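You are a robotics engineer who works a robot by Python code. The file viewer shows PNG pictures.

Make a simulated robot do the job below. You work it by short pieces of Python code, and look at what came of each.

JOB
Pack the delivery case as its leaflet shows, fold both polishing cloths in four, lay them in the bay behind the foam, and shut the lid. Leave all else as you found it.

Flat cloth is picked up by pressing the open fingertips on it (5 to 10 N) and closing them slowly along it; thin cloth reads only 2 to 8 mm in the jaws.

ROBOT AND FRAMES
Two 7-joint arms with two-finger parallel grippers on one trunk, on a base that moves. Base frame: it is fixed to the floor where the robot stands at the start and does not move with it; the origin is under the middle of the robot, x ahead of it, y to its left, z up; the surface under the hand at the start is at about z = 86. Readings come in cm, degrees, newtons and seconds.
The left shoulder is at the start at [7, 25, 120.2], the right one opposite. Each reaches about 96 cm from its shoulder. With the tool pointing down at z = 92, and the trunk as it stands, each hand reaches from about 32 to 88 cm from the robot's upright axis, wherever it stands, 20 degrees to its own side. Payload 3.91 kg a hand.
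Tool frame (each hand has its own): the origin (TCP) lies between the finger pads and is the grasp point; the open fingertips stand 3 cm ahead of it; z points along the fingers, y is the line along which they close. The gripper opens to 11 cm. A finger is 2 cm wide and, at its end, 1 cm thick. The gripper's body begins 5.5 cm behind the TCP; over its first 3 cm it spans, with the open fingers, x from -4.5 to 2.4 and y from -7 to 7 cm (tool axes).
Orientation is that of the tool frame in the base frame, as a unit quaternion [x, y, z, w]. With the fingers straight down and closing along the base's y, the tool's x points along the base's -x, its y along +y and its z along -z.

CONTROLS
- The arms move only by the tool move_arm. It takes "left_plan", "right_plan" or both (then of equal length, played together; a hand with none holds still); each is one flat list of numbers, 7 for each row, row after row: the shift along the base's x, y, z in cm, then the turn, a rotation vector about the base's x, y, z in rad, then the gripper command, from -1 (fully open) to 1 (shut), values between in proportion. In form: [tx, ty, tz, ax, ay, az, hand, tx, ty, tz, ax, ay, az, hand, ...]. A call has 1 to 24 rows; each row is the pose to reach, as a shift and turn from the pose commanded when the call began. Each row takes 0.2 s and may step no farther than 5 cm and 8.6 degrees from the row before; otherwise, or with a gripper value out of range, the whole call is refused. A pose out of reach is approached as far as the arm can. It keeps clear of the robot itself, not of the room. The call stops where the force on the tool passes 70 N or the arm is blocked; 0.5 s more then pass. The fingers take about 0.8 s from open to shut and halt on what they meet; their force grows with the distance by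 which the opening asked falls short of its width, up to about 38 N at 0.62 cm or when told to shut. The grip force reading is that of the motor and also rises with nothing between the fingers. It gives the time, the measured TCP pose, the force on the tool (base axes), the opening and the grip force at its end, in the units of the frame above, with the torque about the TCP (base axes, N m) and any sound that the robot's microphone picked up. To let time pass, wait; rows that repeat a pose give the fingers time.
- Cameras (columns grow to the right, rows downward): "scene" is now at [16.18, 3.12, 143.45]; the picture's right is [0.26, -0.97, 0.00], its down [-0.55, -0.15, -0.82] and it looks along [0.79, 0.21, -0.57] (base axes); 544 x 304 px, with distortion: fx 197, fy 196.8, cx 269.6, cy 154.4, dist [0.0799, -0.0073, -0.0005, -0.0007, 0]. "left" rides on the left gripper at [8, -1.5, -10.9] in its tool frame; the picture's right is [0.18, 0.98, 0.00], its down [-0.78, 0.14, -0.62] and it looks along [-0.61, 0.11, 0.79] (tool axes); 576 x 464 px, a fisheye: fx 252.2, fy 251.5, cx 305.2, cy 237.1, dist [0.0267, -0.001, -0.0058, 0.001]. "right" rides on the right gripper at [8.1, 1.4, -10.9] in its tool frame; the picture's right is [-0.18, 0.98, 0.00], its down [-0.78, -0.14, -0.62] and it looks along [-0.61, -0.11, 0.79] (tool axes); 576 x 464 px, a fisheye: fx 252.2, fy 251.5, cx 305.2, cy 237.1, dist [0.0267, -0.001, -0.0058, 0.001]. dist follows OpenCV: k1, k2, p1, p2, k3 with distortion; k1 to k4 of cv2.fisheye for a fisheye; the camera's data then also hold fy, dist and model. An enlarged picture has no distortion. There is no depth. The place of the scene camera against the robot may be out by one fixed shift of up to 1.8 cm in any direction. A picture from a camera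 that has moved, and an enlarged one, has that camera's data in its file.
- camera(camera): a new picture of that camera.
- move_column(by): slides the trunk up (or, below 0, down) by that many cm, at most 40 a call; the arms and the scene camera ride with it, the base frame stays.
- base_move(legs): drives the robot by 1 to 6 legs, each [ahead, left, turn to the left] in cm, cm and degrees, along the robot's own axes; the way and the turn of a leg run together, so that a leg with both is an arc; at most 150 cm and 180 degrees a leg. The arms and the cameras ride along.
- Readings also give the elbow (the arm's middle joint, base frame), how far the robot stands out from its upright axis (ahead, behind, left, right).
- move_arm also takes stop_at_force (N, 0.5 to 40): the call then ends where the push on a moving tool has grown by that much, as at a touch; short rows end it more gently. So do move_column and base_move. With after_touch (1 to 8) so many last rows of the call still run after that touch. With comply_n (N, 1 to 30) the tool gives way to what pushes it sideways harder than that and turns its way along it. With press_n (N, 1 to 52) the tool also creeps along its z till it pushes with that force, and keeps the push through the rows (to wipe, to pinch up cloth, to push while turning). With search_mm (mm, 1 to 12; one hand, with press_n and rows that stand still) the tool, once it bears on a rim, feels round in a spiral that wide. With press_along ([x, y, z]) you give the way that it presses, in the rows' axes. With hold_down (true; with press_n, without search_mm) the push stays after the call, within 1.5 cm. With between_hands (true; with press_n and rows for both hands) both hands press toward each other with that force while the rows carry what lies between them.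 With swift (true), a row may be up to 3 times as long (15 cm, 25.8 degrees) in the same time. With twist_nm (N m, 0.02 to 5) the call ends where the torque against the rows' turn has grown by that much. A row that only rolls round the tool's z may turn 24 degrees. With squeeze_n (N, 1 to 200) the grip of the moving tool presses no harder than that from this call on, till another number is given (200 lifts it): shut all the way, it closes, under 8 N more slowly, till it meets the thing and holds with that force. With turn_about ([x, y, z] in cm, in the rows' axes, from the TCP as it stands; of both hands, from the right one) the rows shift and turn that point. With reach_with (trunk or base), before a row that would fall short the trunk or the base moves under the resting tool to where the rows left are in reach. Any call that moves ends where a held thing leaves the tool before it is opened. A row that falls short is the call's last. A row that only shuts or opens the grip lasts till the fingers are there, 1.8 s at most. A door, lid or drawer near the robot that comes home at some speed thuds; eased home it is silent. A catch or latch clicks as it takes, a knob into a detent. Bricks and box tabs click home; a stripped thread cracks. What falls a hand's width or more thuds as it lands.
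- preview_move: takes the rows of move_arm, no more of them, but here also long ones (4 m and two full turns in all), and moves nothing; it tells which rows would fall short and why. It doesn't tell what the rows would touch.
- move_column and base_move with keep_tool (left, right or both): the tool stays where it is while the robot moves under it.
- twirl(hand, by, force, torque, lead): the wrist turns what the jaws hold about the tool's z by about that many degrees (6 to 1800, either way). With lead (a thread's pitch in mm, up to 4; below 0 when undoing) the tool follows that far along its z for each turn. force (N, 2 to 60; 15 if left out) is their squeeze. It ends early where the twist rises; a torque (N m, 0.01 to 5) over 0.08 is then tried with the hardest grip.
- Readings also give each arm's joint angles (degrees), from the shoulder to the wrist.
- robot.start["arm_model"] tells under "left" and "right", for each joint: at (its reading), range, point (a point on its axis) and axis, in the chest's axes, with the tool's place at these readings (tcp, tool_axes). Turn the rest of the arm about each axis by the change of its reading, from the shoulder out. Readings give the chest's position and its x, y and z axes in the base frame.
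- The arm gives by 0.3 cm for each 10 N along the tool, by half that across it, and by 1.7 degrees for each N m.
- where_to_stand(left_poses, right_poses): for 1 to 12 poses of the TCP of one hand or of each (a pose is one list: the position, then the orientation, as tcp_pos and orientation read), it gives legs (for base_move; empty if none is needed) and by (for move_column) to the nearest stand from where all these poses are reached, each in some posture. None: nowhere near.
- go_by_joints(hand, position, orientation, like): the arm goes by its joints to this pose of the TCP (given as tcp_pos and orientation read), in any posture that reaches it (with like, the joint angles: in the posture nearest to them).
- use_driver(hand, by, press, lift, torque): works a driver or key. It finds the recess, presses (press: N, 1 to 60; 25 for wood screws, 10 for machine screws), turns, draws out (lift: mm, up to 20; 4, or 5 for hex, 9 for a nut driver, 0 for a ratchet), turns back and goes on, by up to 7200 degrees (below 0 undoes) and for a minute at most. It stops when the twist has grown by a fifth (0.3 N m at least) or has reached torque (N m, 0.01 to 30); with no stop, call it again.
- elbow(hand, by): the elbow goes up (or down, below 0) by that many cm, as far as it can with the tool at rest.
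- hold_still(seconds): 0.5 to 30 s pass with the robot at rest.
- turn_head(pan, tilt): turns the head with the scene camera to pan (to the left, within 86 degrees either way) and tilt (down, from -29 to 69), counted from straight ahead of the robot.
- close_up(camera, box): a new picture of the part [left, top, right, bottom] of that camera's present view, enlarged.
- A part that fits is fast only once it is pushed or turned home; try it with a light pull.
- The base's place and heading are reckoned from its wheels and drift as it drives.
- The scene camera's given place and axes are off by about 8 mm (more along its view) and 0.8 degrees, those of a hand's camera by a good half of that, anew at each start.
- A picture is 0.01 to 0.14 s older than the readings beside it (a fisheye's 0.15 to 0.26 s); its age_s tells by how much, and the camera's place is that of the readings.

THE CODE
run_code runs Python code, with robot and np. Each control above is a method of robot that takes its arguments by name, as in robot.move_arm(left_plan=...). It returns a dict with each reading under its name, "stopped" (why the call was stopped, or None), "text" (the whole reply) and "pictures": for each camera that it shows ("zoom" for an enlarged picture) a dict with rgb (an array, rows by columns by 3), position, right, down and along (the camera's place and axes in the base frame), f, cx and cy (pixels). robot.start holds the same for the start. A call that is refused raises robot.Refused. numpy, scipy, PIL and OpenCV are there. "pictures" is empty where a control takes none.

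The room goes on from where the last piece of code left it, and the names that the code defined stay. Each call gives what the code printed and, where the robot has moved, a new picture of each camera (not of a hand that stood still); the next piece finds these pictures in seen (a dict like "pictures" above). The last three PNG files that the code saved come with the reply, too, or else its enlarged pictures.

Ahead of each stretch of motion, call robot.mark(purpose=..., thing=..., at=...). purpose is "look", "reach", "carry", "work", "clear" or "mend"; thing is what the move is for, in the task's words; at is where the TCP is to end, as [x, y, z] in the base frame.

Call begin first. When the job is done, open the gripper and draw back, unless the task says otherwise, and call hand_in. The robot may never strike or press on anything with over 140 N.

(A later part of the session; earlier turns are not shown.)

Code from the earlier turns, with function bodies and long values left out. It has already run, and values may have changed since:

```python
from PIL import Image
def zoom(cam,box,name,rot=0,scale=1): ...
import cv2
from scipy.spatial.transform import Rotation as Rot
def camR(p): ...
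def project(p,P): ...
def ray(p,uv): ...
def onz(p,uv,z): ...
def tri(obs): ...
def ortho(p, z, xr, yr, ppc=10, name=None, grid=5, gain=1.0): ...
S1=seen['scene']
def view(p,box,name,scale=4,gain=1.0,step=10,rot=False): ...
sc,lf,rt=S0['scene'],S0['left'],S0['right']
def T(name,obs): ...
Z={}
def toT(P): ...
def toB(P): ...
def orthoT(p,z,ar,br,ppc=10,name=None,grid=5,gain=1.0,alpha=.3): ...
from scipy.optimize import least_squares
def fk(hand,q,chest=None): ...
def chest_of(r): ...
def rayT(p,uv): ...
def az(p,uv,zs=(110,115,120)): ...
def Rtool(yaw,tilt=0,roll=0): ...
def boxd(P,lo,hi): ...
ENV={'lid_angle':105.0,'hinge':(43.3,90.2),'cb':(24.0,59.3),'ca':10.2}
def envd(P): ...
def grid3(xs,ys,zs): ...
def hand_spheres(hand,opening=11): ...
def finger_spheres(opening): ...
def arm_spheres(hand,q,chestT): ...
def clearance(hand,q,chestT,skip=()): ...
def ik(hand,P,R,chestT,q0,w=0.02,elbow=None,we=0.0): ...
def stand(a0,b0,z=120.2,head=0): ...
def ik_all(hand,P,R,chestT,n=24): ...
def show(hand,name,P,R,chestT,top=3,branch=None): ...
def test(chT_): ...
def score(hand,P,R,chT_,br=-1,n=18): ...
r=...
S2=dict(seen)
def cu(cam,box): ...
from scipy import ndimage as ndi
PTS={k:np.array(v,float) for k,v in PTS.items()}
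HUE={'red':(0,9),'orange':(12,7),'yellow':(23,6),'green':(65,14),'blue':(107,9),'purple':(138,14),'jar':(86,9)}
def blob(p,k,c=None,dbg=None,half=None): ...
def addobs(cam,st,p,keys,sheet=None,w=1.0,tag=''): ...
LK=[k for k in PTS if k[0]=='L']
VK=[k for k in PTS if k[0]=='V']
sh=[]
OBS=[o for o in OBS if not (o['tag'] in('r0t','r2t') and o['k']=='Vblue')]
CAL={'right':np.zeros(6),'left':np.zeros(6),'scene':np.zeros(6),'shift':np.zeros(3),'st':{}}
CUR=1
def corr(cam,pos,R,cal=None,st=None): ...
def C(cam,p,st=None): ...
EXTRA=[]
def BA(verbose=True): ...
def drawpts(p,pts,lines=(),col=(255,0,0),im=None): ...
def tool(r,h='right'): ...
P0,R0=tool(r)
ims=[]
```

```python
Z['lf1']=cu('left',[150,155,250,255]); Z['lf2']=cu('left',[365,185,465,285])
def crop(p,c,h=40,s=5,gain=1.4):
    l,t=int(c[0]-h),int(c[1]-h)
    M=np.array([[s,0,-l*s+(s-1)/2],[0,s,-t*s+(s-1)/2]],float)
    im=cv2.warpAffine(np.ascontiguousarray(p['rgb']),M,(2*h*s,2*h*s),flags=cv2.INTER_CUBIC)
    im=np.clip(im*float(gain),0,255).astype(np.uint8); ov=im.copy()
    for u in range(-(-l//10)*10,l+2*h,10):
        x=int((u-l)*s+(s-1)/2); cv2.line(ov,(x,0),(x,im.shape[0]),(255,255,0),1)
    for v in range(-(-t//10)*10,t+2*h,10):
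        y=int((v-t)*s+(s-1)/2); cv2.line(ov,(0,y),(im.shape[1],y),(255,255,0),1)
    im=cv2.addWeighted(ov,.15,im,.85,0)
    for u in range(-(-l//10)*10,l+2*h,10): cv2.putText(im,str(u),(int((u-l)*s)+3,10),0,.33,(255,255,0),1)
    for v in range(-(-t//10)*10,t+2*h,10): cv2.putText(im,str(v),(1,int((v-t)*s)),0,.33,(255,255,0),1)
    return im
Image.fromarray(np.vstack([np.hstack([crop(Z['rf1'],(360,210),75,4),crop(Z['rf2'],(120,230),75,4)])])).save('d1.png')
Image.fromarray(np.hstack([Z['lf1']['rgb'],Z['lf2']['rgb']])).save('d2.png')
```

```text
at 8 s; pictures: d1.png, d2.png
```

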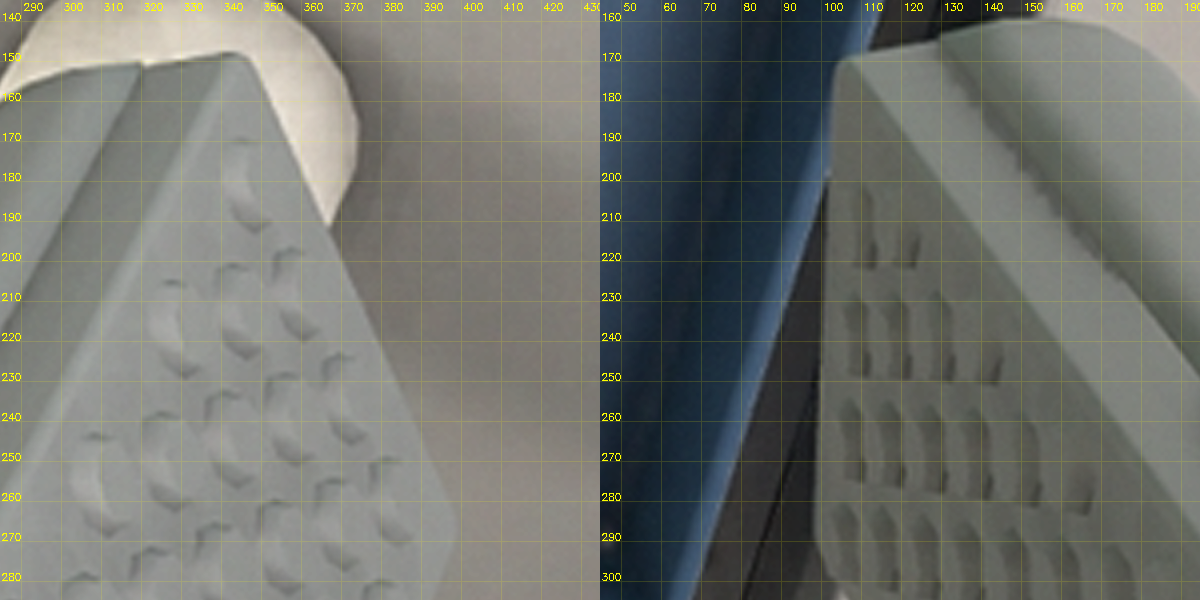

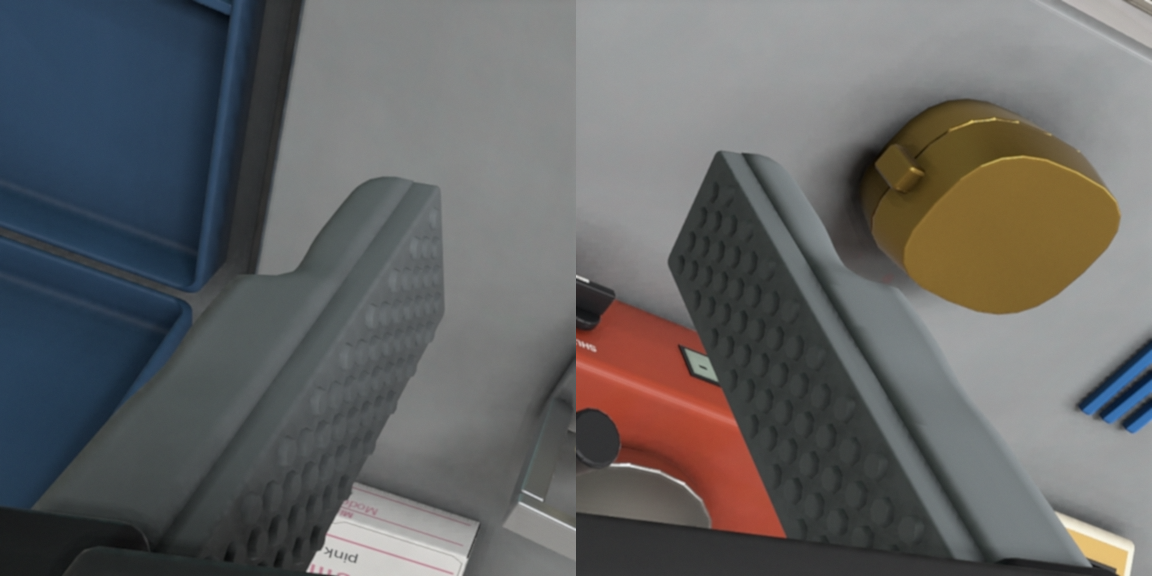

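```python
FING={}
for h,items in {'right':[('rf1',-1,(346,147),(400,265)),('rf2',1,(103.5,169),(98.5,293))],'left':[('lf1',-1,(440,185),(445.5,315)),('lf2',1,(144,150),(91,262))]}.items():
    Pt,Rt=tool(r,h); L=[]
    for k,sg,u1,u2 in items:
        p=Z[k]
        for sx,uv in((1,u1),(-1,u2)):
            L.append((Pt+Rt@np.array([sx*0.97,sg*5.53,3.0]),camR(p)@ray(p,uv),np.array(p['position'],float),camR(p)))
    FING[h]=L
def fing_res(cal,P):
    out=[]
    for h,L in FING.items():
        e=[]
        for X,d,pos,R in L:
            p2,R2=corr(h,pos,R,cal); V=R2@(X-p2); n=np.linalg.norm(V); e.append((V/n-d)*n)
        e=np.array(e); out+=[(e/0.1).ravel()]
    return np.concatenate(out)
EXTRA[:]=[fing_res]
BA(); print(np.round(fing_res(CAL,PTS).reshape(-1,3)*0.1,2))
zf=PTS['Lred'][2]
orthoT(C('right',Z['r2_foam']),zf,(8,32),(21,61),28,'o1.png',grid=1,gain=1.8,alpha=.12)
orthoT(C('scene',Z['s2_foam']),zf,(8,32),(21,61),28,'o2.png',grid=1,gain=1.8,alpha=.12)
```

```text
cost 13.3 {'r0f': (0.052, 0.017), 'l0f': (0.036, 0.016), 's2f': (0.007, 0.005), 'r2f': (0.057, 0.017), 'l2f': (0.048, 0.014), 'r0t': (0.02, 0.015), 'l0t': (0.046, 0.021), 's1t': (0.008, 0.015), 's2t': (0.01, 0.017), 'r2t': (0.016, 0.012), 'l2t': (0.039, 0.03)}
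right [-0.1  -0.52  0.26 -0.39  0.26 -0.05] +- [0.14 0.14 0.1  0.07 0.07 0.11]
left [ 0.65 -0.15  0.15 -0.08 -0.03  0.08] +- [0.13 0.11 0.12 0.06 0.06 0.12]
scene [-0.16 -0.51 -0.8  -0.31  0.35 -0.32] +- [0.14 0.15 0.13 0.21 0.42 0.39]
shift [-0.41 -0.89  0.16] +- [0.25 0.22 0.53]
{0: array([-0.08, -0.42, -0.12])}
Lblue [16.49 32.63 87.9 ] [0.16 0.11 0.2 ]
Lgreen [16.63 38.25 87.9 ] [0.15 0.1  0.2 ]
Lgrey [17.87 35.51 87.9 ] [0.15 0.11 0.2 ]
Llgreen [18.09 44.54 87.9 ] [0.15 0.1  0.2 ]
Lorange [16.91 49.48 87.9 ] [0.14 0.09 0.2 ]
Lpink [18.32 53.56 87.9 ] [0.14 0.09 0.2 ]
Lpurple [16.35 27.03 87.9 ] [0.16 0.12 0.2 ]
Lred [17.05 55.09 87.9 ] [0.14 0.09 0.2 ]
Lyellow [16.77 43.87 87.9 ] [0.14 0.1  0.2 ]
Vblue [ 60.05 -13.14  89.42] [0.28 0.29 0.2 ]
Vgreen [ 58.63 -24.92  89.43] [0.3  0.32 0.2 ]
Vjar [48.21  2.86 90.08] [0.23 0.22 0.19]
Vorange [51.56 -7.49 89.43] [0.25 0.25 0.2 ]
Vpurple [39.54  2.5  89.44] [0.22 0.21 0.2 ]
Vred [59.07  1.44 89.44] [0.26 0.25 0.2 ]
Vyellow [38.28 -4.97 89.43] [0.23 0.23 0.2 ]
[[-0.01 -0.01 -0.01]
 [-0.02  0.03 -0.  ]
 [ 0.01  0.01 -0.  ]
 [ 0.   -0.02 -0.  ]
 [ 0.    0.01  0.  ]
 [-0.01 -0.01 -0.01]
 [-0.03 -0.    0.01]
 [-0.01  0.01  0.  ]]
at 8 s; pictures: o1.png, o2.png
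```

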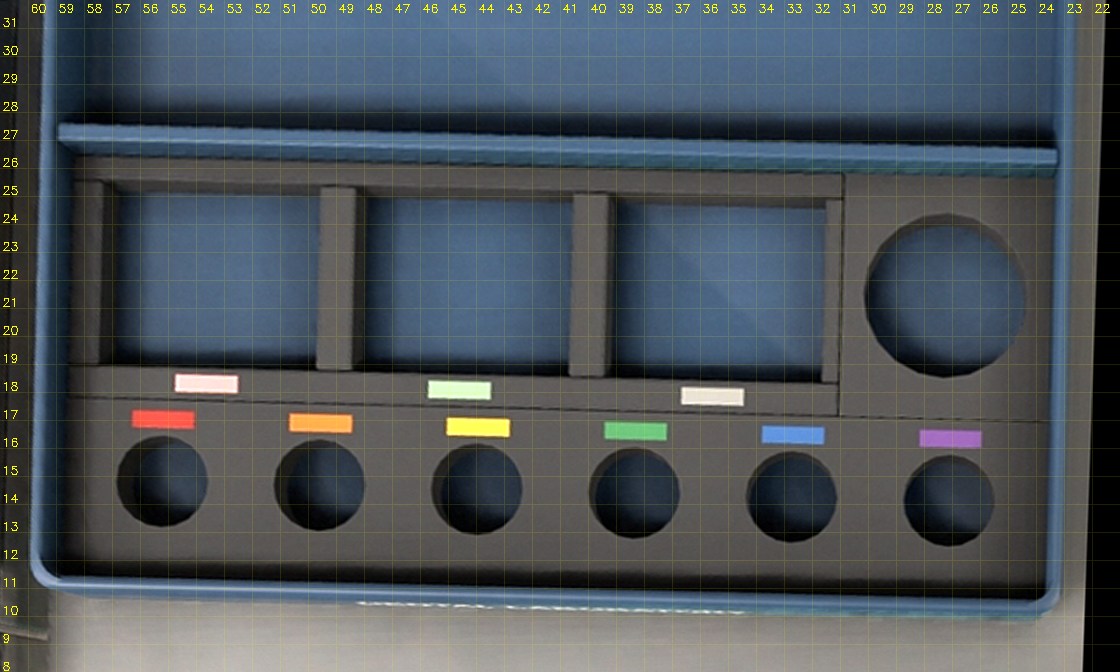

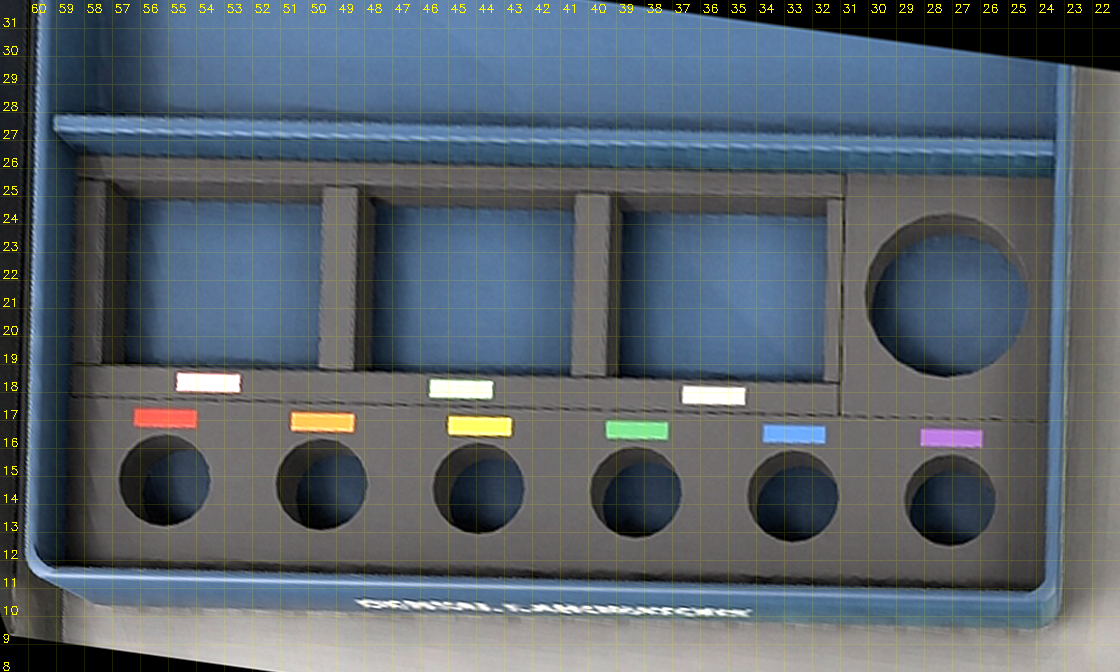

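```python
PB={k:toB(v) for k,v in PTS.items()}
d=PB['Lred']-PB['Lpurple']; TH=np.arctan2(d[1],d[0])-np.pi/2; print(np.degrees(TH))
RTB=Rot.from_euler('z',TH).as_matrix()
PTS={k:toT(v) for k,v in PB.items()}
print({k:np.round(v,2).tolist() for k,v in PTS.items()})
def TT(name,obs):
    X,res=tri(obs); print(name,np.round(toT(X),2),res); return toT(X)
sc0,lf0,rt0=C('scene',sc,0),C('left',lf,0),C('right',rt,0)
sc2,lf2,rt2=C('scene',S2['scene']),C('left',S2['left']),C('right',S2['right'])
TT('tab left',[(sc0,(218,103.5)),(rt0,(494,279.5)),(lf0,(119.5,325.5))])
TT('tab right',[(sc0,(240.5,109)),(lf0,(73.5,303))])
TT('lid top right (rim)',[(sc0,(281,132)),(lf0,(16,243))])
TT('hinge right',[(sc0,(264,239)),(rt0,(367,145.5)),(lf0,(122,124))])
TT('hinge left',[(sc0,(180.5,195)),(rt0,(483,165)),(lf0,(271,175))])
TT('divider left',[(sc0,(132,233)),(rt0,(498,108.5)),(lf0,(307.5,96))])
TT('divider right',[(sc0,(224,302)),(rt0,(379,75)),(lf0,(140,43))])
Z['r2_green']=cu('right',[155,195,195,235]); Z['r2_pink']=cu('right',[248,200,288,240])
Z['s2_green']=cu('scene',[312,138,362,168]); Z['s2_pink']=cu('scene',[235,142,285,172])
rows=[]
for zz in (86.1,87.3):
    rows.append(np.hstack([orthoT(p,zz,(46,57),(-21,-11),28,None,grid=1,gain=1.4,alpha=.12) for p in (C('right',Z['r_green'],0),C('right',Z['r2_green']),C('scene',Z['s2_green']),C('scene',Z['s1_things'],0))]))
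Image.fromarray(np.vstack(rows)).save('o1.png')
```

```text
-14.72097778412429
{'Lred': [15.68, 55.49, 87.9], 'Lorange': [15.68, 49.88, 87.9], 'Lyellow': [15.68, 44.27, 87.9], 'Lgreen': [15.68, 38.65, 87.9], 'Lblue': [15.68, 33.03, 87.9], 'Lpurple': [15.68, 27.43, 87.9], 'Lpink': [16.98, 54.0, 87.9], 'Llgreen': [16.98, 44.97, 87.9], 'Lgrey': [16.98, 35.94, 87.9], 'Vpurple': [39.47, 3.48, 89.44], 'Vred': [59.02, 2.9, 89.44], 'Vjar': [48.13, 4.05, 90.08], 'Vyellow': [38.39, -4.02, 89.43], 'Vorange': [51.73, -6.21, 89.43], 'Vblue': [60.35, -11.64, 89.42], 'Vgreen': [59.23, -23.46, 89.43]}
tab left [ 53.5   45.33 123.12] [0.11 0.09 0.04]
tab right [ 53.49  37.64 123.14] [0.02 0.02]
lid top right (rim) [ 50.76  24.02 121.11] [0.24 0.24]
hinge right [42.72 23.83 89.42] [0.13 0.13 0.01]
hinge left [42.1  58.88 90.03] [0.24 0.21 0.08]
divider left [25.29 58.97 89.14] [0.07 0.09 0.07]
divider right [25.34 24.   89.  ] [0.2  0.05 0.16]
at 8 s; pictures: o1.png
```

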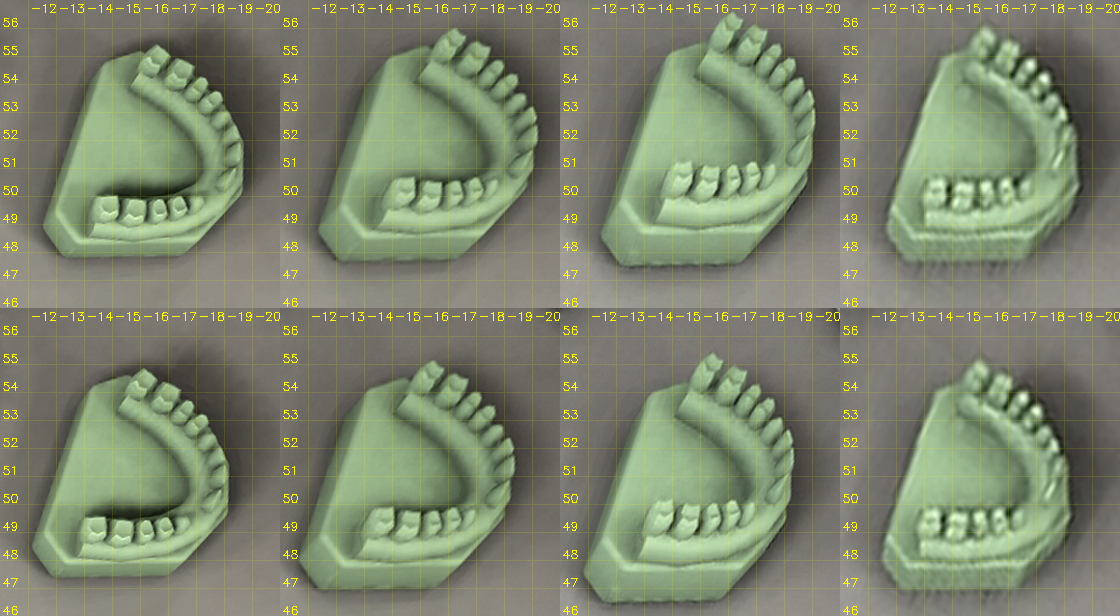

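```python
S1c=C('scene',S1,0)
print('S1 bottom edge',az(S1c,(150,160.5),(118,120,122)),az(S1c,(274,117.5),(118,120,122)))
print('S0 bottom edge',az(sc0,(307.5,169.5),(118,120,122)))
print('rt bottom edge',az(rt0,(90,206),(118,120,122)),az(rt0,(250,209),(118,120,122)),az(rt0,(346,214),(118,120,122)))
Z['s2_all']=cu('scene',[230,60,430,200])
Z['s2_cloth']=cu('scene',[250,165,430,270])
Image.fromarray(Z['s2_all']['rgb']).resize((1088,614),Image.LANCZOS).save('d1.png')
a=orthoT(C('scene',Z['s2_all']),85.6,(30,72),(-38,26),14,None,grid=2,gain=1.4,alpha=.12)
b=orthoT(C('right',Z['r2_things']),85.6,(30,72),(-38,26),14,None,grid=2,gain=1.4,alpha=.12)
Image.fromarray(np.vstack([a,b])).save('o1.png')
```

```text
S1 bottom edge [[45.5, -2.7, 118.0], [42.8, -2.9, 120.0], [40.2, -3.2, 122.0]] [[45.2, -28.6, 118.0], [42.6, -26.7, 120.0], [40.0, -24.8, 122.0]]
S0 bottom edge [[45.0, 14.7, 118.0], [42.6, 14.0, 120.0], [40.2, 13.3, 122.0]]
rt bottom edge [[45.3, -30.4, 118.0], [44.0, -27.9, 120.0], [42.8, -25.4, 122.0]] [[45.2, 0.8, 118.0], [43.9, 1.3, 120.0], [42.6, 1.7, 122.0]] [[45.1, 14.8, 118.0], [43.8, 14.4, 120.0], [42.6, 13.9, 122.0]]
at 8 s; pictures: d1.png, o1.png
```

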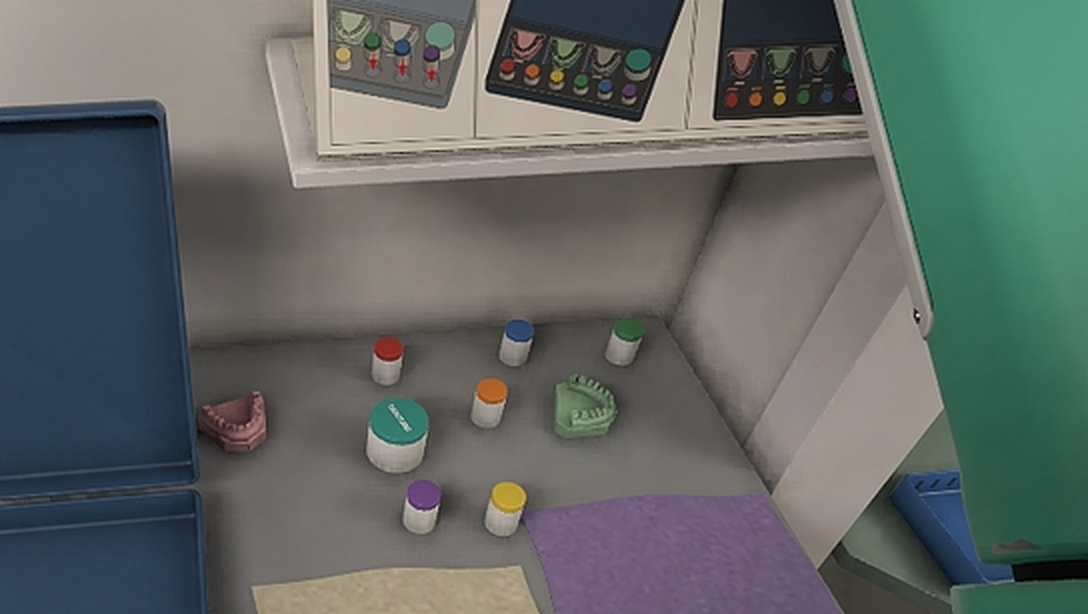

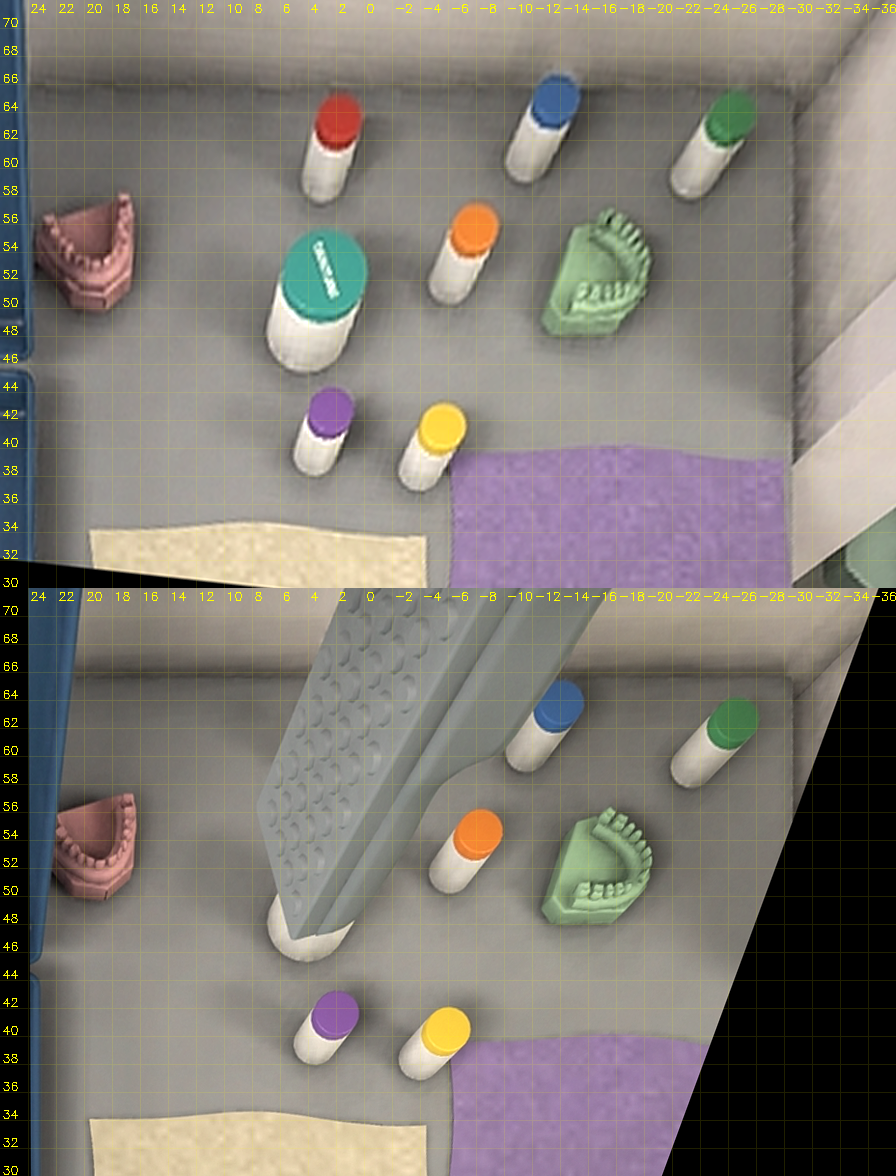

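```python
ZT=85.6
ENV.update(lid_angle=105.0,hinge=(42.5,89.7),cb=(23.7,59.2),ca=9.5)
def envd(P):
    out={}
    out['table']=boxd(P,(5.5,-30.5,80),(66,61,ZT))
    out['ltable']=boxd(P,(3,61,0),(70,200,90))
    out['wall']=65.6-P[:,0]
    out['side']=boxd(P,(37,-38,0),(70,-30.7,250))
    out['shelf']=boxd(P,(45.0,-40,118.0),(70,14.8,170))
    out['case']=boxd(P,(ENV['ca'],ENV['cb'][0],ZT),(ENV['hinge'][0],ENV['cb'][1],89.8))
    an=np.radians(ENV['lid_angle']); u=np.array([-np.cos(an),0,np.sin(an)]); n=np.array([np.sin(an),0,np.cos(an)])
    Q=P-np.array([ENV['hinge'][0],0,ENV['hinge'][1]])
    L=np.stack([Q@u,P[:,1],Q@n],-1)
    out['lid']=np.minimum(boxd(L,(0,ENV['cb'][0],0),(32.8,ENV['cb'][1],3.0)),boxd(L,(32.8,37.5,1.5),(35.3,45.5,2.6)))
    return out
LAST=r
def chestT(r=None):
    ch=chest_of(r or LAST); return (toT(ch[0]),RTB.T@ch[1])
def poseT(h='right',r=None):
    r=r or LAST; return toT(r[h+'_tcp_pos']),RTB.T@Rot.from_quat(r[h+'_orientation']).as_matrix()
def listsol(h,P,R,br=1,n=24):
    for sw,qq,m in ik_all(h,P,R,chestT(),n):
        if br and np.sign(qq[5])!=br: continue
        print(sw,np.round(qq).astype(int).tolist(),'m',round(m),'el',np.round(fk(h,qq,chestT())[2][3]).tolist(),clearance(h,qq,chestT())[:3])
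Rp=Rtool(-75,-40)
print('pre'); listsol('right',(37,17.5,96),Rp)
print('under'); listsol('right',(52.4,19,96),Rp)
print('grasp'); listsol('right',(52.9,19,89.1),Rp)
```

```text
pre
15.0 [22, 14, -4, 98, -122, 108, -67] m 7 el [9.0, -6.0, 95.0] [(2.2, 'table', 'fore'), (3.3, 'shelf', 'hand'), (6.9, 'lid', 'hand')]
30.0 [24, 24, -15, 98, -111, 97, -62] m 18 el [10.0, -12.0, 97.0] [(3.3, 'shelf', 'hand'), (4.8, 'table', 'fore'), (6.9, 'lid', 'hand')]
45.0 [28, 34, -27, 98, -102, 86, -59] m 29 el [13.0, -18.0, 101.0] [(3.3, 'shelf', 'hand'), (6.9, 'lid', 'hand'), (8.9, 'table', 'fore')]
60.0 [36, 43, -43, 98, -93, 74, -57] m 41 el [15.0, -22.0, 107.0] [(3.2, 'shelf', 'hand'), (7.0, 'lid', 'hand'), (12.2, 'table', 'hand')]
75.0 [49, 50, -62, 98, -83, 63, -58] m 46 el [18.0, -24.0, 113.0] [(3.2, 'shelf', 'hand'), (7.0, 'lid', 'hand'), (12.2, 'table', 'hand')]
90.0 [65, 53, -86, 98, -72, 51, -61] m 46 el [21.0, -25.0, 120.0] [(3.2, 'shelf', 'hand'), (7.0, 'lid', 'hand'), (10.1, 'side', 'fore')]
105.0 [83, 52, -110, 98, -57, 41, -68] m 37 el [23.0, -23.0, 126.0] [(3.1, 'shelf', 'fore'), (7.0, 'lid', 'hand'), (8.5, 'side', 'fore')]
120.0 [97, 46, -131, 98, -37, 32, -81] m 16 el [25.0, -20.0, 133.0] [(2.4, 'shelf', 'fore'), (6.9, 'lid', 'hand'), (8.6, 'side', 'fore')]
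under
-15.0 [45, -2, 19, 61, -153, 111, -93] m 4 el [19.0, 7.0, 104.0] [(1.9, 'shelf', 'hand'), (3.7, 'lid', 'hand'), (3.7, 'wall', 'hand')]
0.0 [44, 5, 5, 61, -138, 106, -86] m 9 el [20.0, 3.0, 103.0] [(1.9, 'shelf', 'hand'), (3.7, 'lid', 'hand'), (3.7, 'wall', 'hand')]
15.0 [44, 13, -8, 61, -124, 100, -81] m 15 el [20.0, -2.0, 104.0] [(1.9, 'shelf', 'hand'), (3.7, 'lid', 'hand'), (3.7, 'wall', 'hand')]
30.0 [46, 20, -21, 61, -111, 94, -77] m 21 el [21.0, -6.0, 105.0] [(1.8, 'shelf', 'hand'), (3.7, 'wall', 'hand'), (3.8, 'lid', 'hand')]
45.0 [50, 26, -36, 61, -98, 86, -75] m 29 el [23.0, -10.0, 108.0] [(1.8, 'shelf', 'hand'), (3.7, 'wall', 'hand'), (3.8, 'lid', 'hand')]
60.0 [55, 31, -52, 61, -85, 78, -75] m 37 el [24.0, -12.0, 111.0] [(1.2, 'shelf', 'fore'), (3.7, 'wall', 'hand'), (3.8, 'lid', 'hand')]
75.0 [63, 35, -69, 61, -72, 70, -77] m 45 el [25.0, -14.0, 116.0] [(-0.4, 'shelf', 'fore'), (3.7, 'wall', 'hand'), (3.8, 'lid', 'hand')]
90.0 [72, 37, -87, 61, -58, 63, -80] m 52 el [27.0, -14.0, 120.0] [(-2.4, 'shelf', 'fore'), (3.7, 'wall', 'hand'), (3.8, 'lid', 'hand')]
105.0 [81, 36, -106, 61, -42, 57, -86] m 41 el [28.0, -13.0, 124.0] [(-4.3, 'shelf', 'fore'), (3.6, 'wall', 'hand'), (3.8, 'lid', 'hand')]
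120.0 [89, 33, -123, 61, -25, 53, -94] m 24 el [29.0, -12.0, 129.0] [(-5.4, 'shelf', 'fore'), (3.6, 'wall', 'hand'), (3.8, 'lid', 'hand')]
135.0 [95, 28, -140, 61, -6, 51, -104] m 7 el [30.0, -9.0, 132.0] [(-5.7, 'shelf', 'fore'), (3.6, 'wall', 'hand'), (3.8, 'lid', 'hand')]
grasp
-15.0 [45, -1, 19, 51, -154, 102, -99] m 10 el [19.0, 7.0, 103.0] [(3.2, 'wall', 'hand'), (4.7, 'lid', 'hand'), (5.2, 'table', 'hand')]
0.0 [43, 5, 6, 51, -140, 99, -93] m 16 el [19.0, 3.0, 103.0] [(3.2, 'wall', 'hand'), (4.7, 'lid', 'hand'), (5.2, 'table', 'hand')]
15.0 [43, 12, -8, 51, -126, 94, -89] m 21 el [20.0, -1.0, 103.0] [(3.2, 'wall', 'hand'), (4.7, 'lid', 'hand'), (5.2, 'table', 'hand')]
30.0 [45, 18, -22, 51, -112, 88, -85] m 27 el [21.0, -5.0, 104.0] [(3.2, 'wall', 'hand'), (4.8, 'lid', 'hand'), (5.2, 'table', 'hand')]
45.0 [48, 23, -37, 51, -99, 81, -84] m 34 el [22.0, -7.0, 107.0] [(3.2, 'wall', 'hand'), (4.8, 'lid', 'hand'), (5.3, 'table', 'hand')]
60.0 [53, 27, -53, 51, -86, 75, -83] m 40 el [24.0, -10.0, 110.0] [(3.2, 'wall', 'hand'), (4.8, 'lid', 'hand'), (5.3, 'table', 'hand')]
75.0 [59, 30, -69, 51, -72, 68, -85] m 47 el [25.0, -11.0, 113.0] [(3.1, 'wall', 'hand'), (4.4, 'shelf', 'fore'), (4.8, 'lid', 'hand')]
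90.0 [67, 32, -87, 51, -57, 62, -88] m 49 el [27.0, -11.0, 116.0] [(2.7, 'shelf', 'fore'), (3.1, 'wall', 'hand'), (4.8, 'lid', 'hand')]
105.0 [74, 31, -104, 51, -41, 57, -93] m 43 el [28.0, -11.0, 120.0] [(0.7, 'shelf', 'fore'), (3.1, 'wall', 'hand'), (4.8, 'lid', 'hand')]
120.0 [81, 29, -121, 51, -24, 54, -100] m 26 el [29.0, -9.0, 123.0] [(-1.1, 'shelf', 'fore'), (3.1, 'wall', 'hand'), (4.8, 'lid', 'hand')]
135.0 [86, 25, -137, 51, -5, 52, -108] m 10 el [30.0, -7.0, 126.0] [(-2.3, 'shelf', 'fore'), (3.1, 'wall', 'hand'), (4.8, 'lid', 'hand')]
at 8 s; pictures: none, as the robot has not moved
```

```python
def qsol(h,P,R,sw,br=1):
    c=[(abs(s_-sw),qq) for s_,qq,m in ik_all(h,P,R,chestT(),72) if np.sign(qq[5])==br]
    return min(c,key=lambda x:x[0])[1]
def jointpath(h,q1,n=11):
    q0=np.array(LAST[h+'_joint angles'])
    for t in np.linspace(0,1,n):
        q=q0+(q1-q0)*t; tcp,Rt,pts,_=fk(h,q,chestT()); print(round(t,2),np.round(tcp,1),'el',np.round(pts[3]),clearance(h,q,chestT())[:2])
def swivel(h,r=None):
    r=r or LAST; _,_,pts,_=fk(h,r[h+'_joint angles']); S_,E,W=pts[1],pts[3],pts[5]
    u=(W-S_)/np.linalg.norm(W-S_); dn=np.array([0,0,-1.])+u*u[2]; dn/=np.linalg.norm(dn); sg=1 if h=='left' else -1
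    side=np.cross(dn,u)*(-sg)
    if side[1]*sg<0 and abs(u[0])>0.2: side=-side
    return round(np.degrees(np.arctan2((E-S_)@side,(E-S_)@dn)))
Ppre=np.array([38,16.5,96.]); q1=qsol('right',Ppre,Rp,50); print(np.round(q1)); jointpath('right',q1)
```

```text
[ 31.  38. -31.  96. -98.  83. -60.]
0.0 [ 10.7  30.3 147.9] el [ 24.  -1. 152.] [(13.6, 'shelf', 'fore'), (15.4, 'self', 'hand')]
0.1 [ 14.7  31.2 145.6] el [ 27.  -1. 146.] [(10.7, 'shelf', 'fore'), (20.5, 'self', 'hand')]
0.2 [ 18.8  31.8 142.7] el [ 29.  -3. 140.] [(8.8, 'shelf', 'fore'), (22.1, 'side', 'fore')]
0.3 [ 22.9  32.  139.1] el [ 30.  -4. 134.] [(7.8, 'shelf', 'fore'), (20.5, 'side', 'fore')]
0.4 [ 26.9  31.7 134.7] el [ 30.  -6. 128.] [(7.0, 'shelf', 'fore'), (18.9, 'side', 'fore')]
0.5 [ 30.6  30.9 129.6] el [ 29.  -8. 123.] [(3.8, 'shelf', 'fore'), (17.4, 'side', 'fore')]
0.6 [ 33.7  29.5 123.8] el [ 27. -10. 118.] [(0.8, 'shelf', 'hand'), (10.5, 'lid', 'hand')]
0.7 [ 36.2  27.3 117.3] el [ 25. -12. 113.] [(-2.3, 'shelf', 'hand'), (4.9, 'lid', 'hand')]
0.8 [ 37.9  24.5 110.4] el [ 22. -14. 109.] [(-3.3, 'shelf', 'hand'), (2.5, 'lid', 'hand')]
0.9 [ 38.5  20.8 103.2] el [ 18. -17. 106.] [(-2.9, 'shelf', 'hand'), (3.7, 'lid', 'hand')]
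1.0 [38.  16.5 96. ] el [ 14. -19. 103.] [(2.8, 'shelf', 'hand'), (7.7, 'lid', 'hand')]
at 8 s; pictures: none, as the robot has not moved
```

```python
Ppre=np.array([27,17.5,98.]); q1=qsol('right',Ppre,Rp,50); print(np.round(q1)); jointpath('right',q1)
```

```text
[  20.   41.  -28.  117. -102.   82.  -47.]
0.0 [ 10.7  30.3 147.9] el [ 24.  -1. 152.] [(13.6, 'shelf', 'fore'), (15.4, 'self', 'hand')]
0.1 [ 14.3  30.8 144.5] el [ 28.  -2. 145.] [(10.4, 'shelf', 'fore'), (20.0, 'self', 'hand')]
0.2 [ 17.7  31.1 140.7] el [ 30.  -3. 139.] [(8.5, 'shelf', 'fore'), (21.7, 'side', 'fore')]
0.3 [ 20.8  31.  136.4] el [ 30.  -5. 132.] [(7.7, 'shelf', 'upper'), (19.9, 'side', 'fore')]
0.4 [ 23.5  30.6 131.7] el [ 30.  -7. 126.] [(8.1, 'shelf', 'upper'), (18.1, 'side', 'upper')]
0.5 [ 25.8  29.7 126.5] el [ 28.  -9. 120.] [(7.9, 'shelf', 'fore'), (16.6, 'side', 'upper')]
0.6 [ 27.5  28.4 121. ] el [ 26. -11. 114.] [(6.2, 'shelf', 'hand'), (14.8, 'lid', 'hand')]
0.7 [ 28.5  26.5 115.2] el [ 22. -14. 110.] [(5.2, 'shelf', 'hand'), (11.6, 'lid', 'hand')]
0.8 [ 28.8  24.  109.4] el [ 18. -17. 106.] [(5.7, 'shelf', 'hand'), (10.4, 'lid', 'hand')]
0.9 [ 28.3  21.  103.6] el [ 13. -20. 103.] [(7.1, 'shelf', 'hand'), (10.7, 'table', 'fore')]
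1.0 [27.  17.5 98. ] el [  9. -22. 102.] [(9.2, 'table', 'fore'), (10.2, 'shelf', 'hand')]
at 8 s; pictures: none, as the robot has not moved
```

```python
def quatB(R): return Rot.from_matrix(RTB@R).as_quat().tolist()
def mark(purpose,thing,P): robot.mark(purpose=purpose,thing=thing,at=[round(float(v),1) for v in toB(np.array(P,float))])
def angles(R):
    # yaw, tilt, roll as in Rtool
    R0=np.array([[-1,0,0],[0,1,0],[0,0,-1]],float).T
    y,ro,t=Rot.from_matrix(R@R0.T).as_euler('ZXY',degrees=True); return np.round([y,-t,ro],1)
def status(r,hands=('right',)):
    global LAST
    LAST=r
    for h in hands:
        P,R=poseT(h,r)
        print(h,'stop:',r['stopped'],'P',np.round(P,2),'ang',angles(R),'w',r[h+'_grip_width'],'gf',r[h+'_grasp_force'],'F',np.round(toT(r[h+'_wrist_force']),1),'q',np.round(r[h+'_joint angles']).astype(int).tolist(),'sw',swivel(h,r),'el',np.round(toT(r[h+'_elbow'])).tolist(),'chest z',r['chest position'][2],clearance(h,r[h+'_joint angles'],chestT(r))[:2])
    for line in r['text'].split('\n'):
        k=line.split(':')[0]
        if not any(k.startswith(x) for x in ('left_','right_','time_s','trunk travel','robot x','stands out','chest','head pan')): print('   |',line)
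mark('reach','pink dental model',Ppre)
r=robot.go_by_joints(hand='right',position=toB(Ppre).tolist(),orientation=quatB(Rp),like=q1.tolist())
status(r)
```

```text
right stop: None P [26.9  17.48 97.89] ang [-74.8 -40.2   0. ] w 11.02 gf 0.0 F [ 0.4  0.3 -0.1] q [20, 42, -29, 117, -101, 80, -47] sw 52 el [9.0, -23.0, 102.0] chest z 130.16 [(9.8, 'table', 'fore'), (10.4, 'shelf', 'hand')]
at 13 s; pictures: scene, right
```

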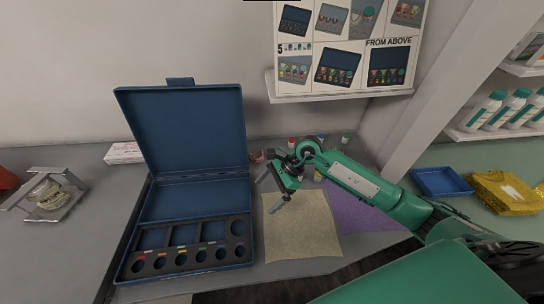

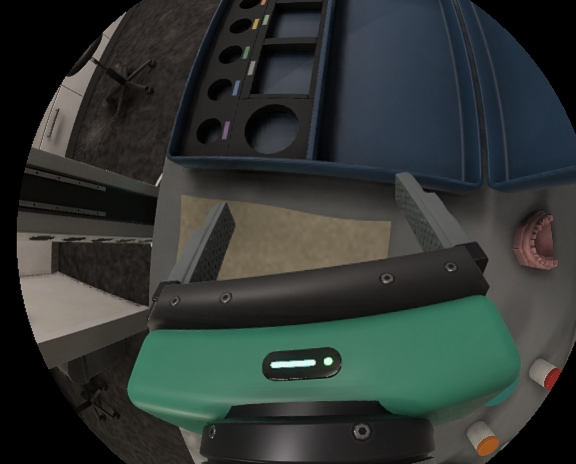

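```python
zoom('scene',[330,0,440,95],'z1.png',0,2)
p=C('scene',cu('scene',[240,125,400,235])); im=p['rgb'].copy()
im=cv2.resize(im,None,fx=2,fy=2,interpolation=cv2.INTER_CUBIC)
Cs,rs,lab=arm_spheres('right',LAST['right_joint angles'],chestT())
ov=im.copy()
for c_,r_ in zip(Cs,rs):
    uv=project(p,toB(c_))*2+.5; zc=(toB(c_)-p['position'])@p['along']
    if r_>1.2: cv2.circle(ov,(int(uv[0]),int(uv[1])),int(2*p['f']*r_/zc),(255,255,0),1)
Image.fromarray(cv2.addWeighted(ov,.35,im,.65,0)).save('z2.png')
def addobs2(cam,p,keys,tag,sheet=None,w=1.0,half=None):
    dbg=[]; out=[]; pc=C(cam,p)
    for k in keys:
        o=blob(pc,k,dbg=dbg,half=half)
        if o is None: continue
        X,A=o; d=camR(pc)@(toB(X)-pc['position']); d/=np.linalg.norm(d)
        OBS.append(dict(cam=cam,st=CUR,pos=np.array(p['position'],float),R=camR(p),k=k,d=d,w=w,tag=tag,A=A))
        out.append((k,round(float(A),2),np.round((X-PTS[k])[:2],2).tolist()))
    if sheet is not None: sheet.append(np.hstack(dbg+[np.zeros((130,130,3),np.uint8)]*(9-len(dbg))))
    print(tag,out)
sh=[]
Z['r3_foam']=cu('right',[190,0,300,150])
addobs2('right',Z['r3_foam'],LK,'r3f',sh)
Z['r3_pink']=cu('right',[505,200,570,280])
Image.fromarray(np.vstack([sh[0],np.hstack([Z['r3_foam']['rgb'],Z['r3_pink']['rgb'],np.zeros((576,18,3),np.uint8)])])).save('z3.png')
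```

```text
r3f [('Llgreen', 1.37, [-0.64, 0.41]), ('Lgrey', 1.38, [-0.62, 0.3])]
at 13 s; pictures: z1.png, z2.png, z3.png
```

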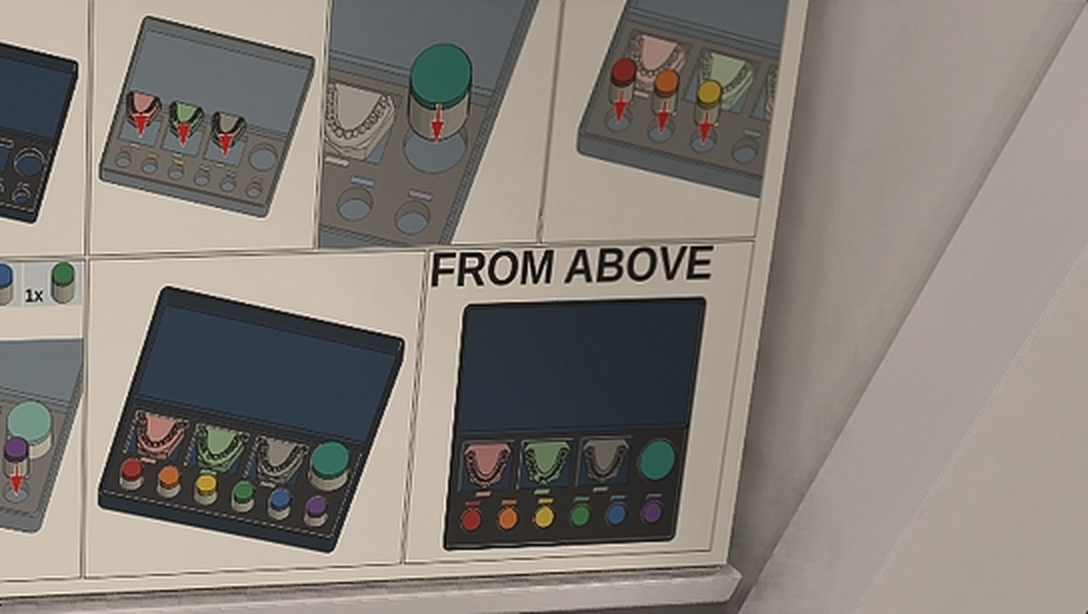

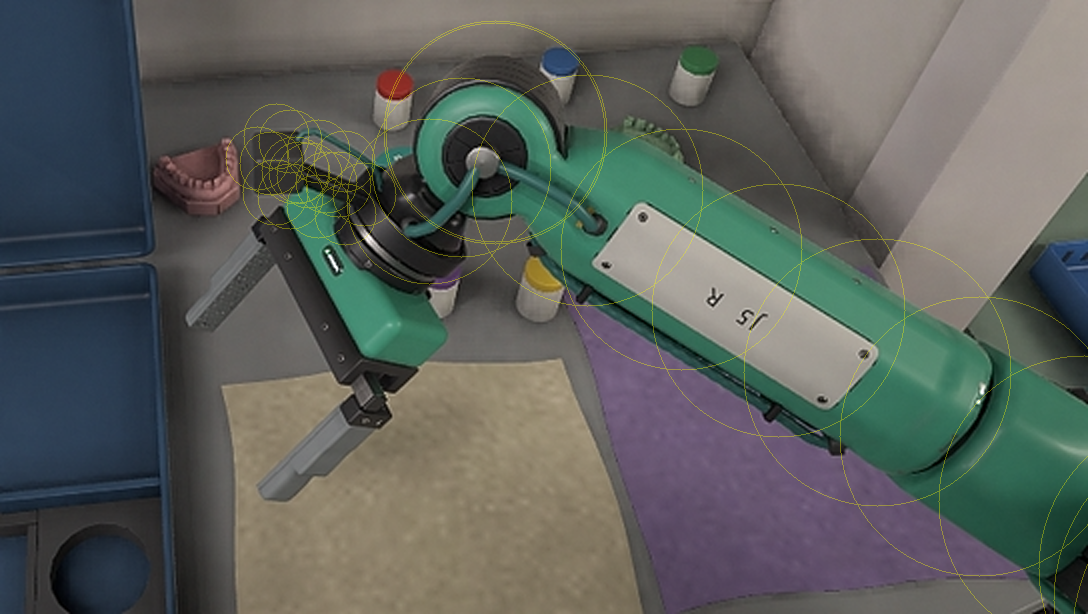

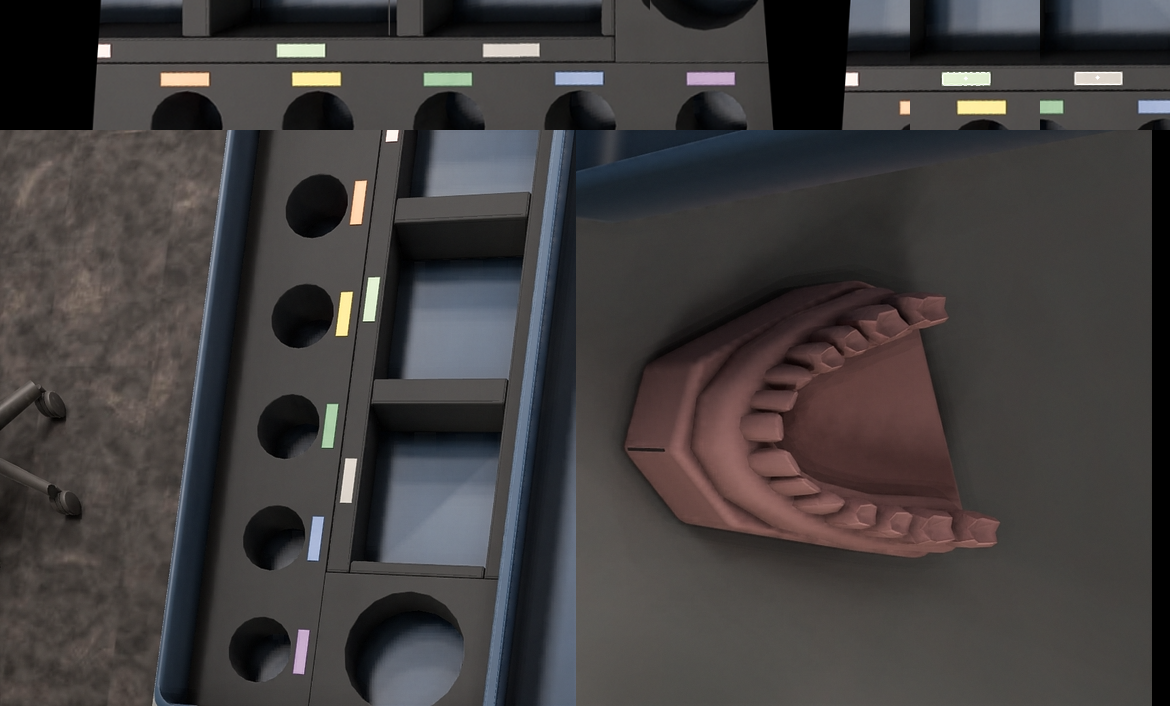

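```python
_blob_old=blob
def blob(p,k,c=None,dbg=None,half=None):
    if k[0]!='L': return _blob_old(p,k,c,dbg,half)
    c=PTS[k] if c is None else c; ppc=30; half=2.6
    ar=(c[0]-half,c[0]+half); br=(c[1]-half,c[1]+half)
    im=orthoT(p,c[2],ar,br,ppc,None,grid=0); f=cv2.GaussianBlur(im,(0,0),1.0).astype(float)
    valid=ndi.binary_erosion(im.sum(2)>0,iterations=3,border_value=1)
    bg=np.median(f.reshape(-1,3),0); D=np.linalg.norm(f-bg,axis=2)*(f.max(2)>bg.max()*1.15)
    best=None
    for th in (25,40,60,90):
        lab,n=ndi.label(ndi.binary_opening(D>th,iterations=2))
        for i,sl in enumerate(ndi.find_objects(lab)):
            mm=lab==i+1; A=mm.sum()/ppc**2; hh=(sl[0].stop-sl[0].start)/ppc; ww=(sl[1].stop-sl[1].start)/ppc
            if not(1.1<A<2.0 and 2.05<ww<2.65 and .5<hh<1.0): continue
            if not valid[ndi.binary_dilation(mm,iterations=5)].all(): continue
            cy,cx=ndi.center_of_mass(mm); d=np.hypot(cy-half*ppc,cx-half*ppc)/ppc
            if d<0.95 and (best is None or d<best[0]-.05): best=(d,mm)
    if best is None:
        if dbg is not None: dbg.append(cv2.resize(im,(130,130)))
        return None
    mm=best[1]; reg=ndi.binary_dilation(mm,iterations=4); ring=ndi.binary_dilation(mm,iterations=6)&~reg
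    c1=np.median(f[ndi.binary_erosion(mm,iterations=4)],0); c0=np.median(f[ring],0)
    w=np.clip(((f-c0)@(c1-c0))/((c1-c0)@(c1-c0)),0,1); w=np.clip((w-.3)/.4,0,1)*reg
    cy,cx=ndi.center_of_mass(w); A=w.sum()/ppc**2
    if dbg is not None:
        d=im.copy(); d[mm^ndi.binary_erosion(mm)]=255; cv2.circle(d,(int(cx),int(cy)),2,(255,0,0),-1); dbg.append(cv2.resize(d,(130,130)))
    return np.array([ar[1]-(cy+.5)/ppc,br[1]-(cx+.5)/ppc,c[2]]),A
OBS=[o for o in OBS if o['tag']!='r3f']; sh=[]
addobs2('right',Z['r3_foam'],LK,'r3f',sh)
Z['r3_v']=cu('right',[450,340,576,464])
addobs2('right',Z['r3_v'],['Vred','Vorange'],'r3t',sh)
Z['s3_foam']=cu('scene',[112,205,262,290]); addobs2('scene',Z['s3_foam'],LK,'s3f',sh)
Image.fromarray(np.vstack(sh)).save('d1.png')
print(LAST['right_tcp_pos'],LAST['right_orientation'],{a:b for a,b in Z['r3_foam'].items() if a!='rgb'})
Pt,Rt=tool(LAST); print(Rt.T@(Z['r3_foam']['position']-Pt),np.round(camR(Z['r3_foam'])@Rt,4))
Pt,Rt=tool(robot.start); print(Rt.T@(rt['position']-Pt),np.round(camR(rt)@Rt,4))
BA()
```

```text
r3f [('Lorange', 1.3, [-0.66, 0.46]), ('Lyellow', 1.34, [-0.65, 0.39]), ('Lgreen', 1.27, [-0.64, 0.33]), ('Lblue', 1.27, [-0.62, 0.26]), ('Lpurple', 1.25, [-0.6, 0.19]), ('Llgreen', 1.34, [-0.64, 0.41]), ('Lgrey', 1.34, [-0.62, 0.3])]
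r3t [('Vred', 10.53, [-0.03, 0.04])]
s3f [('Lred', 1.34, [0.01, -0.01]), ('Lorange', 1.35, [0.01, -0.01]), ('Lyellow', 1.35, [0.01, -0.01]), ('Lgreen', 1.33, [0.0, -0.01]), ('Lblue', 1.33, [0.0, -0.01]), ('Lpurple', 1.32, [-0.0, -0.01]), ('Lpink', 1.37, [0.01, -0.01]), ('Llgreen', 1.37, [0.01, -0.01]), ('Lgrey', 1.36, [0.0, -0.01])]
[30.46, 10.07, 97.89] [0.661, 0.667, 0.242, -0.244] {'position': array([ 31.93,   9.18, 111.5 ]), 'right': array([ 0.9856, -0.1269, -0.1123]), 'down': array([-0.131 , -0.9909, -0.0305]), 'along': array([-0.1074,  0.0449, -0.9932]), 'f': 512.6, 'cx': 477.5, 'cy': 760.1, 'age_s': 0.162}
[  8.0949372    1.4655228  -10.97767437] [[-0.1763  0.9844 -0.0016]
 [-0.7756 -0.1399 -0.6156]
 [-0.606  -0.1073  0.7882]]
[  7.83154436   1.39       -10.76435846] [[-0.179   0.9838 -0.0011]
 [-0.7741 -0.1415 -0.617 ]
 [-0.6073 -0.1097  0.7869]]
cost 19.0 {'r0f': (0.066, 0.016), 'l0f': (0.062, 0.022), 's2f': (0.004, 0.005), 'r2f': (0.054, 0.013), 'l2f': (0.046, 0.008), 'r0t': (0.046, 0.015), 'l0t': (0.062, 0.023), 's1t': (0.002, 0.017), 's2t': (0.015, 0.014), 'r2t': (0.042, 0.014), 'l2t': (0.058, 0.028), 'r3f': (0.061, 0.021), 'r3t': (0.025, 0.0), 's3f': (0.009, 0.004)}
right [ 0.02 -0.49  0.36 -0.34  0.27 -0.09] +- [0.07 0.06 0.09 0.05 0.06 0.1 ]
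left [ 0.81 -0.21  0.18 -0.11  0.02  0.01] +- [0.11 0.07 0.08 0.06 0.06 0.11]
scene [-0.26 -0.52 -0.77 -0.3   0.37 -0.39] +- [0.13 0.11 0.11 0.2  0.42 0.39]
shift [-0.37 -0.78  0.23] +- [0.19 0.21 0.53]
{0: array([-0.23, -0.3 , -0.09])}
Lblue [15.4  33.13 88.33] [0.06 0.06 0.1 ]
Lgreen [15.4  38.72 88.33] [0.06 0.06 0.1 ]
Lgrey [16.7  36.02 88.33] [0.06 0.05 0.1 ]
Llgreen [16.7  45.01 88.33] [0.06 0.06 0.1 ]
Lorange [15.41 49.89 88.34] [0.06 0.06 0.1 ]
Lpink [16.71 53.99 88.33] [0.07 0.06 0.1 ]
Lpurple [15.4  27.55 88.33] [0.06 0.06 0.1 ]
Lred [15.41 55.47 88.33] [0.07 0.06 0.1 ]
Lyellow [15.41 44.31 88.33] [0.06 0.06 0.1 ]
Vblue [ 59.76 -11.28  89.83] [0.13 0.11 0.14]
Vgreen [ 58.6  -23.    89.84] [0.15 0.13 0.14]
Vjar [47.64  4.31 90.47] [0.1  0.08 0.13]
Vorange [51.19 -5.89 89.84] [0.12 0.09 0.14]
Vpurple [39.03  3.74 89.84] [0.09 0.07 0.14]
Vred [58.44  3.17 89.84] [0.12 0.09 0.14]
Vyellow [37.96 -3.72 89.84] [0.1  0.08 0.14]
at 13 s; pictures: d1.png
```

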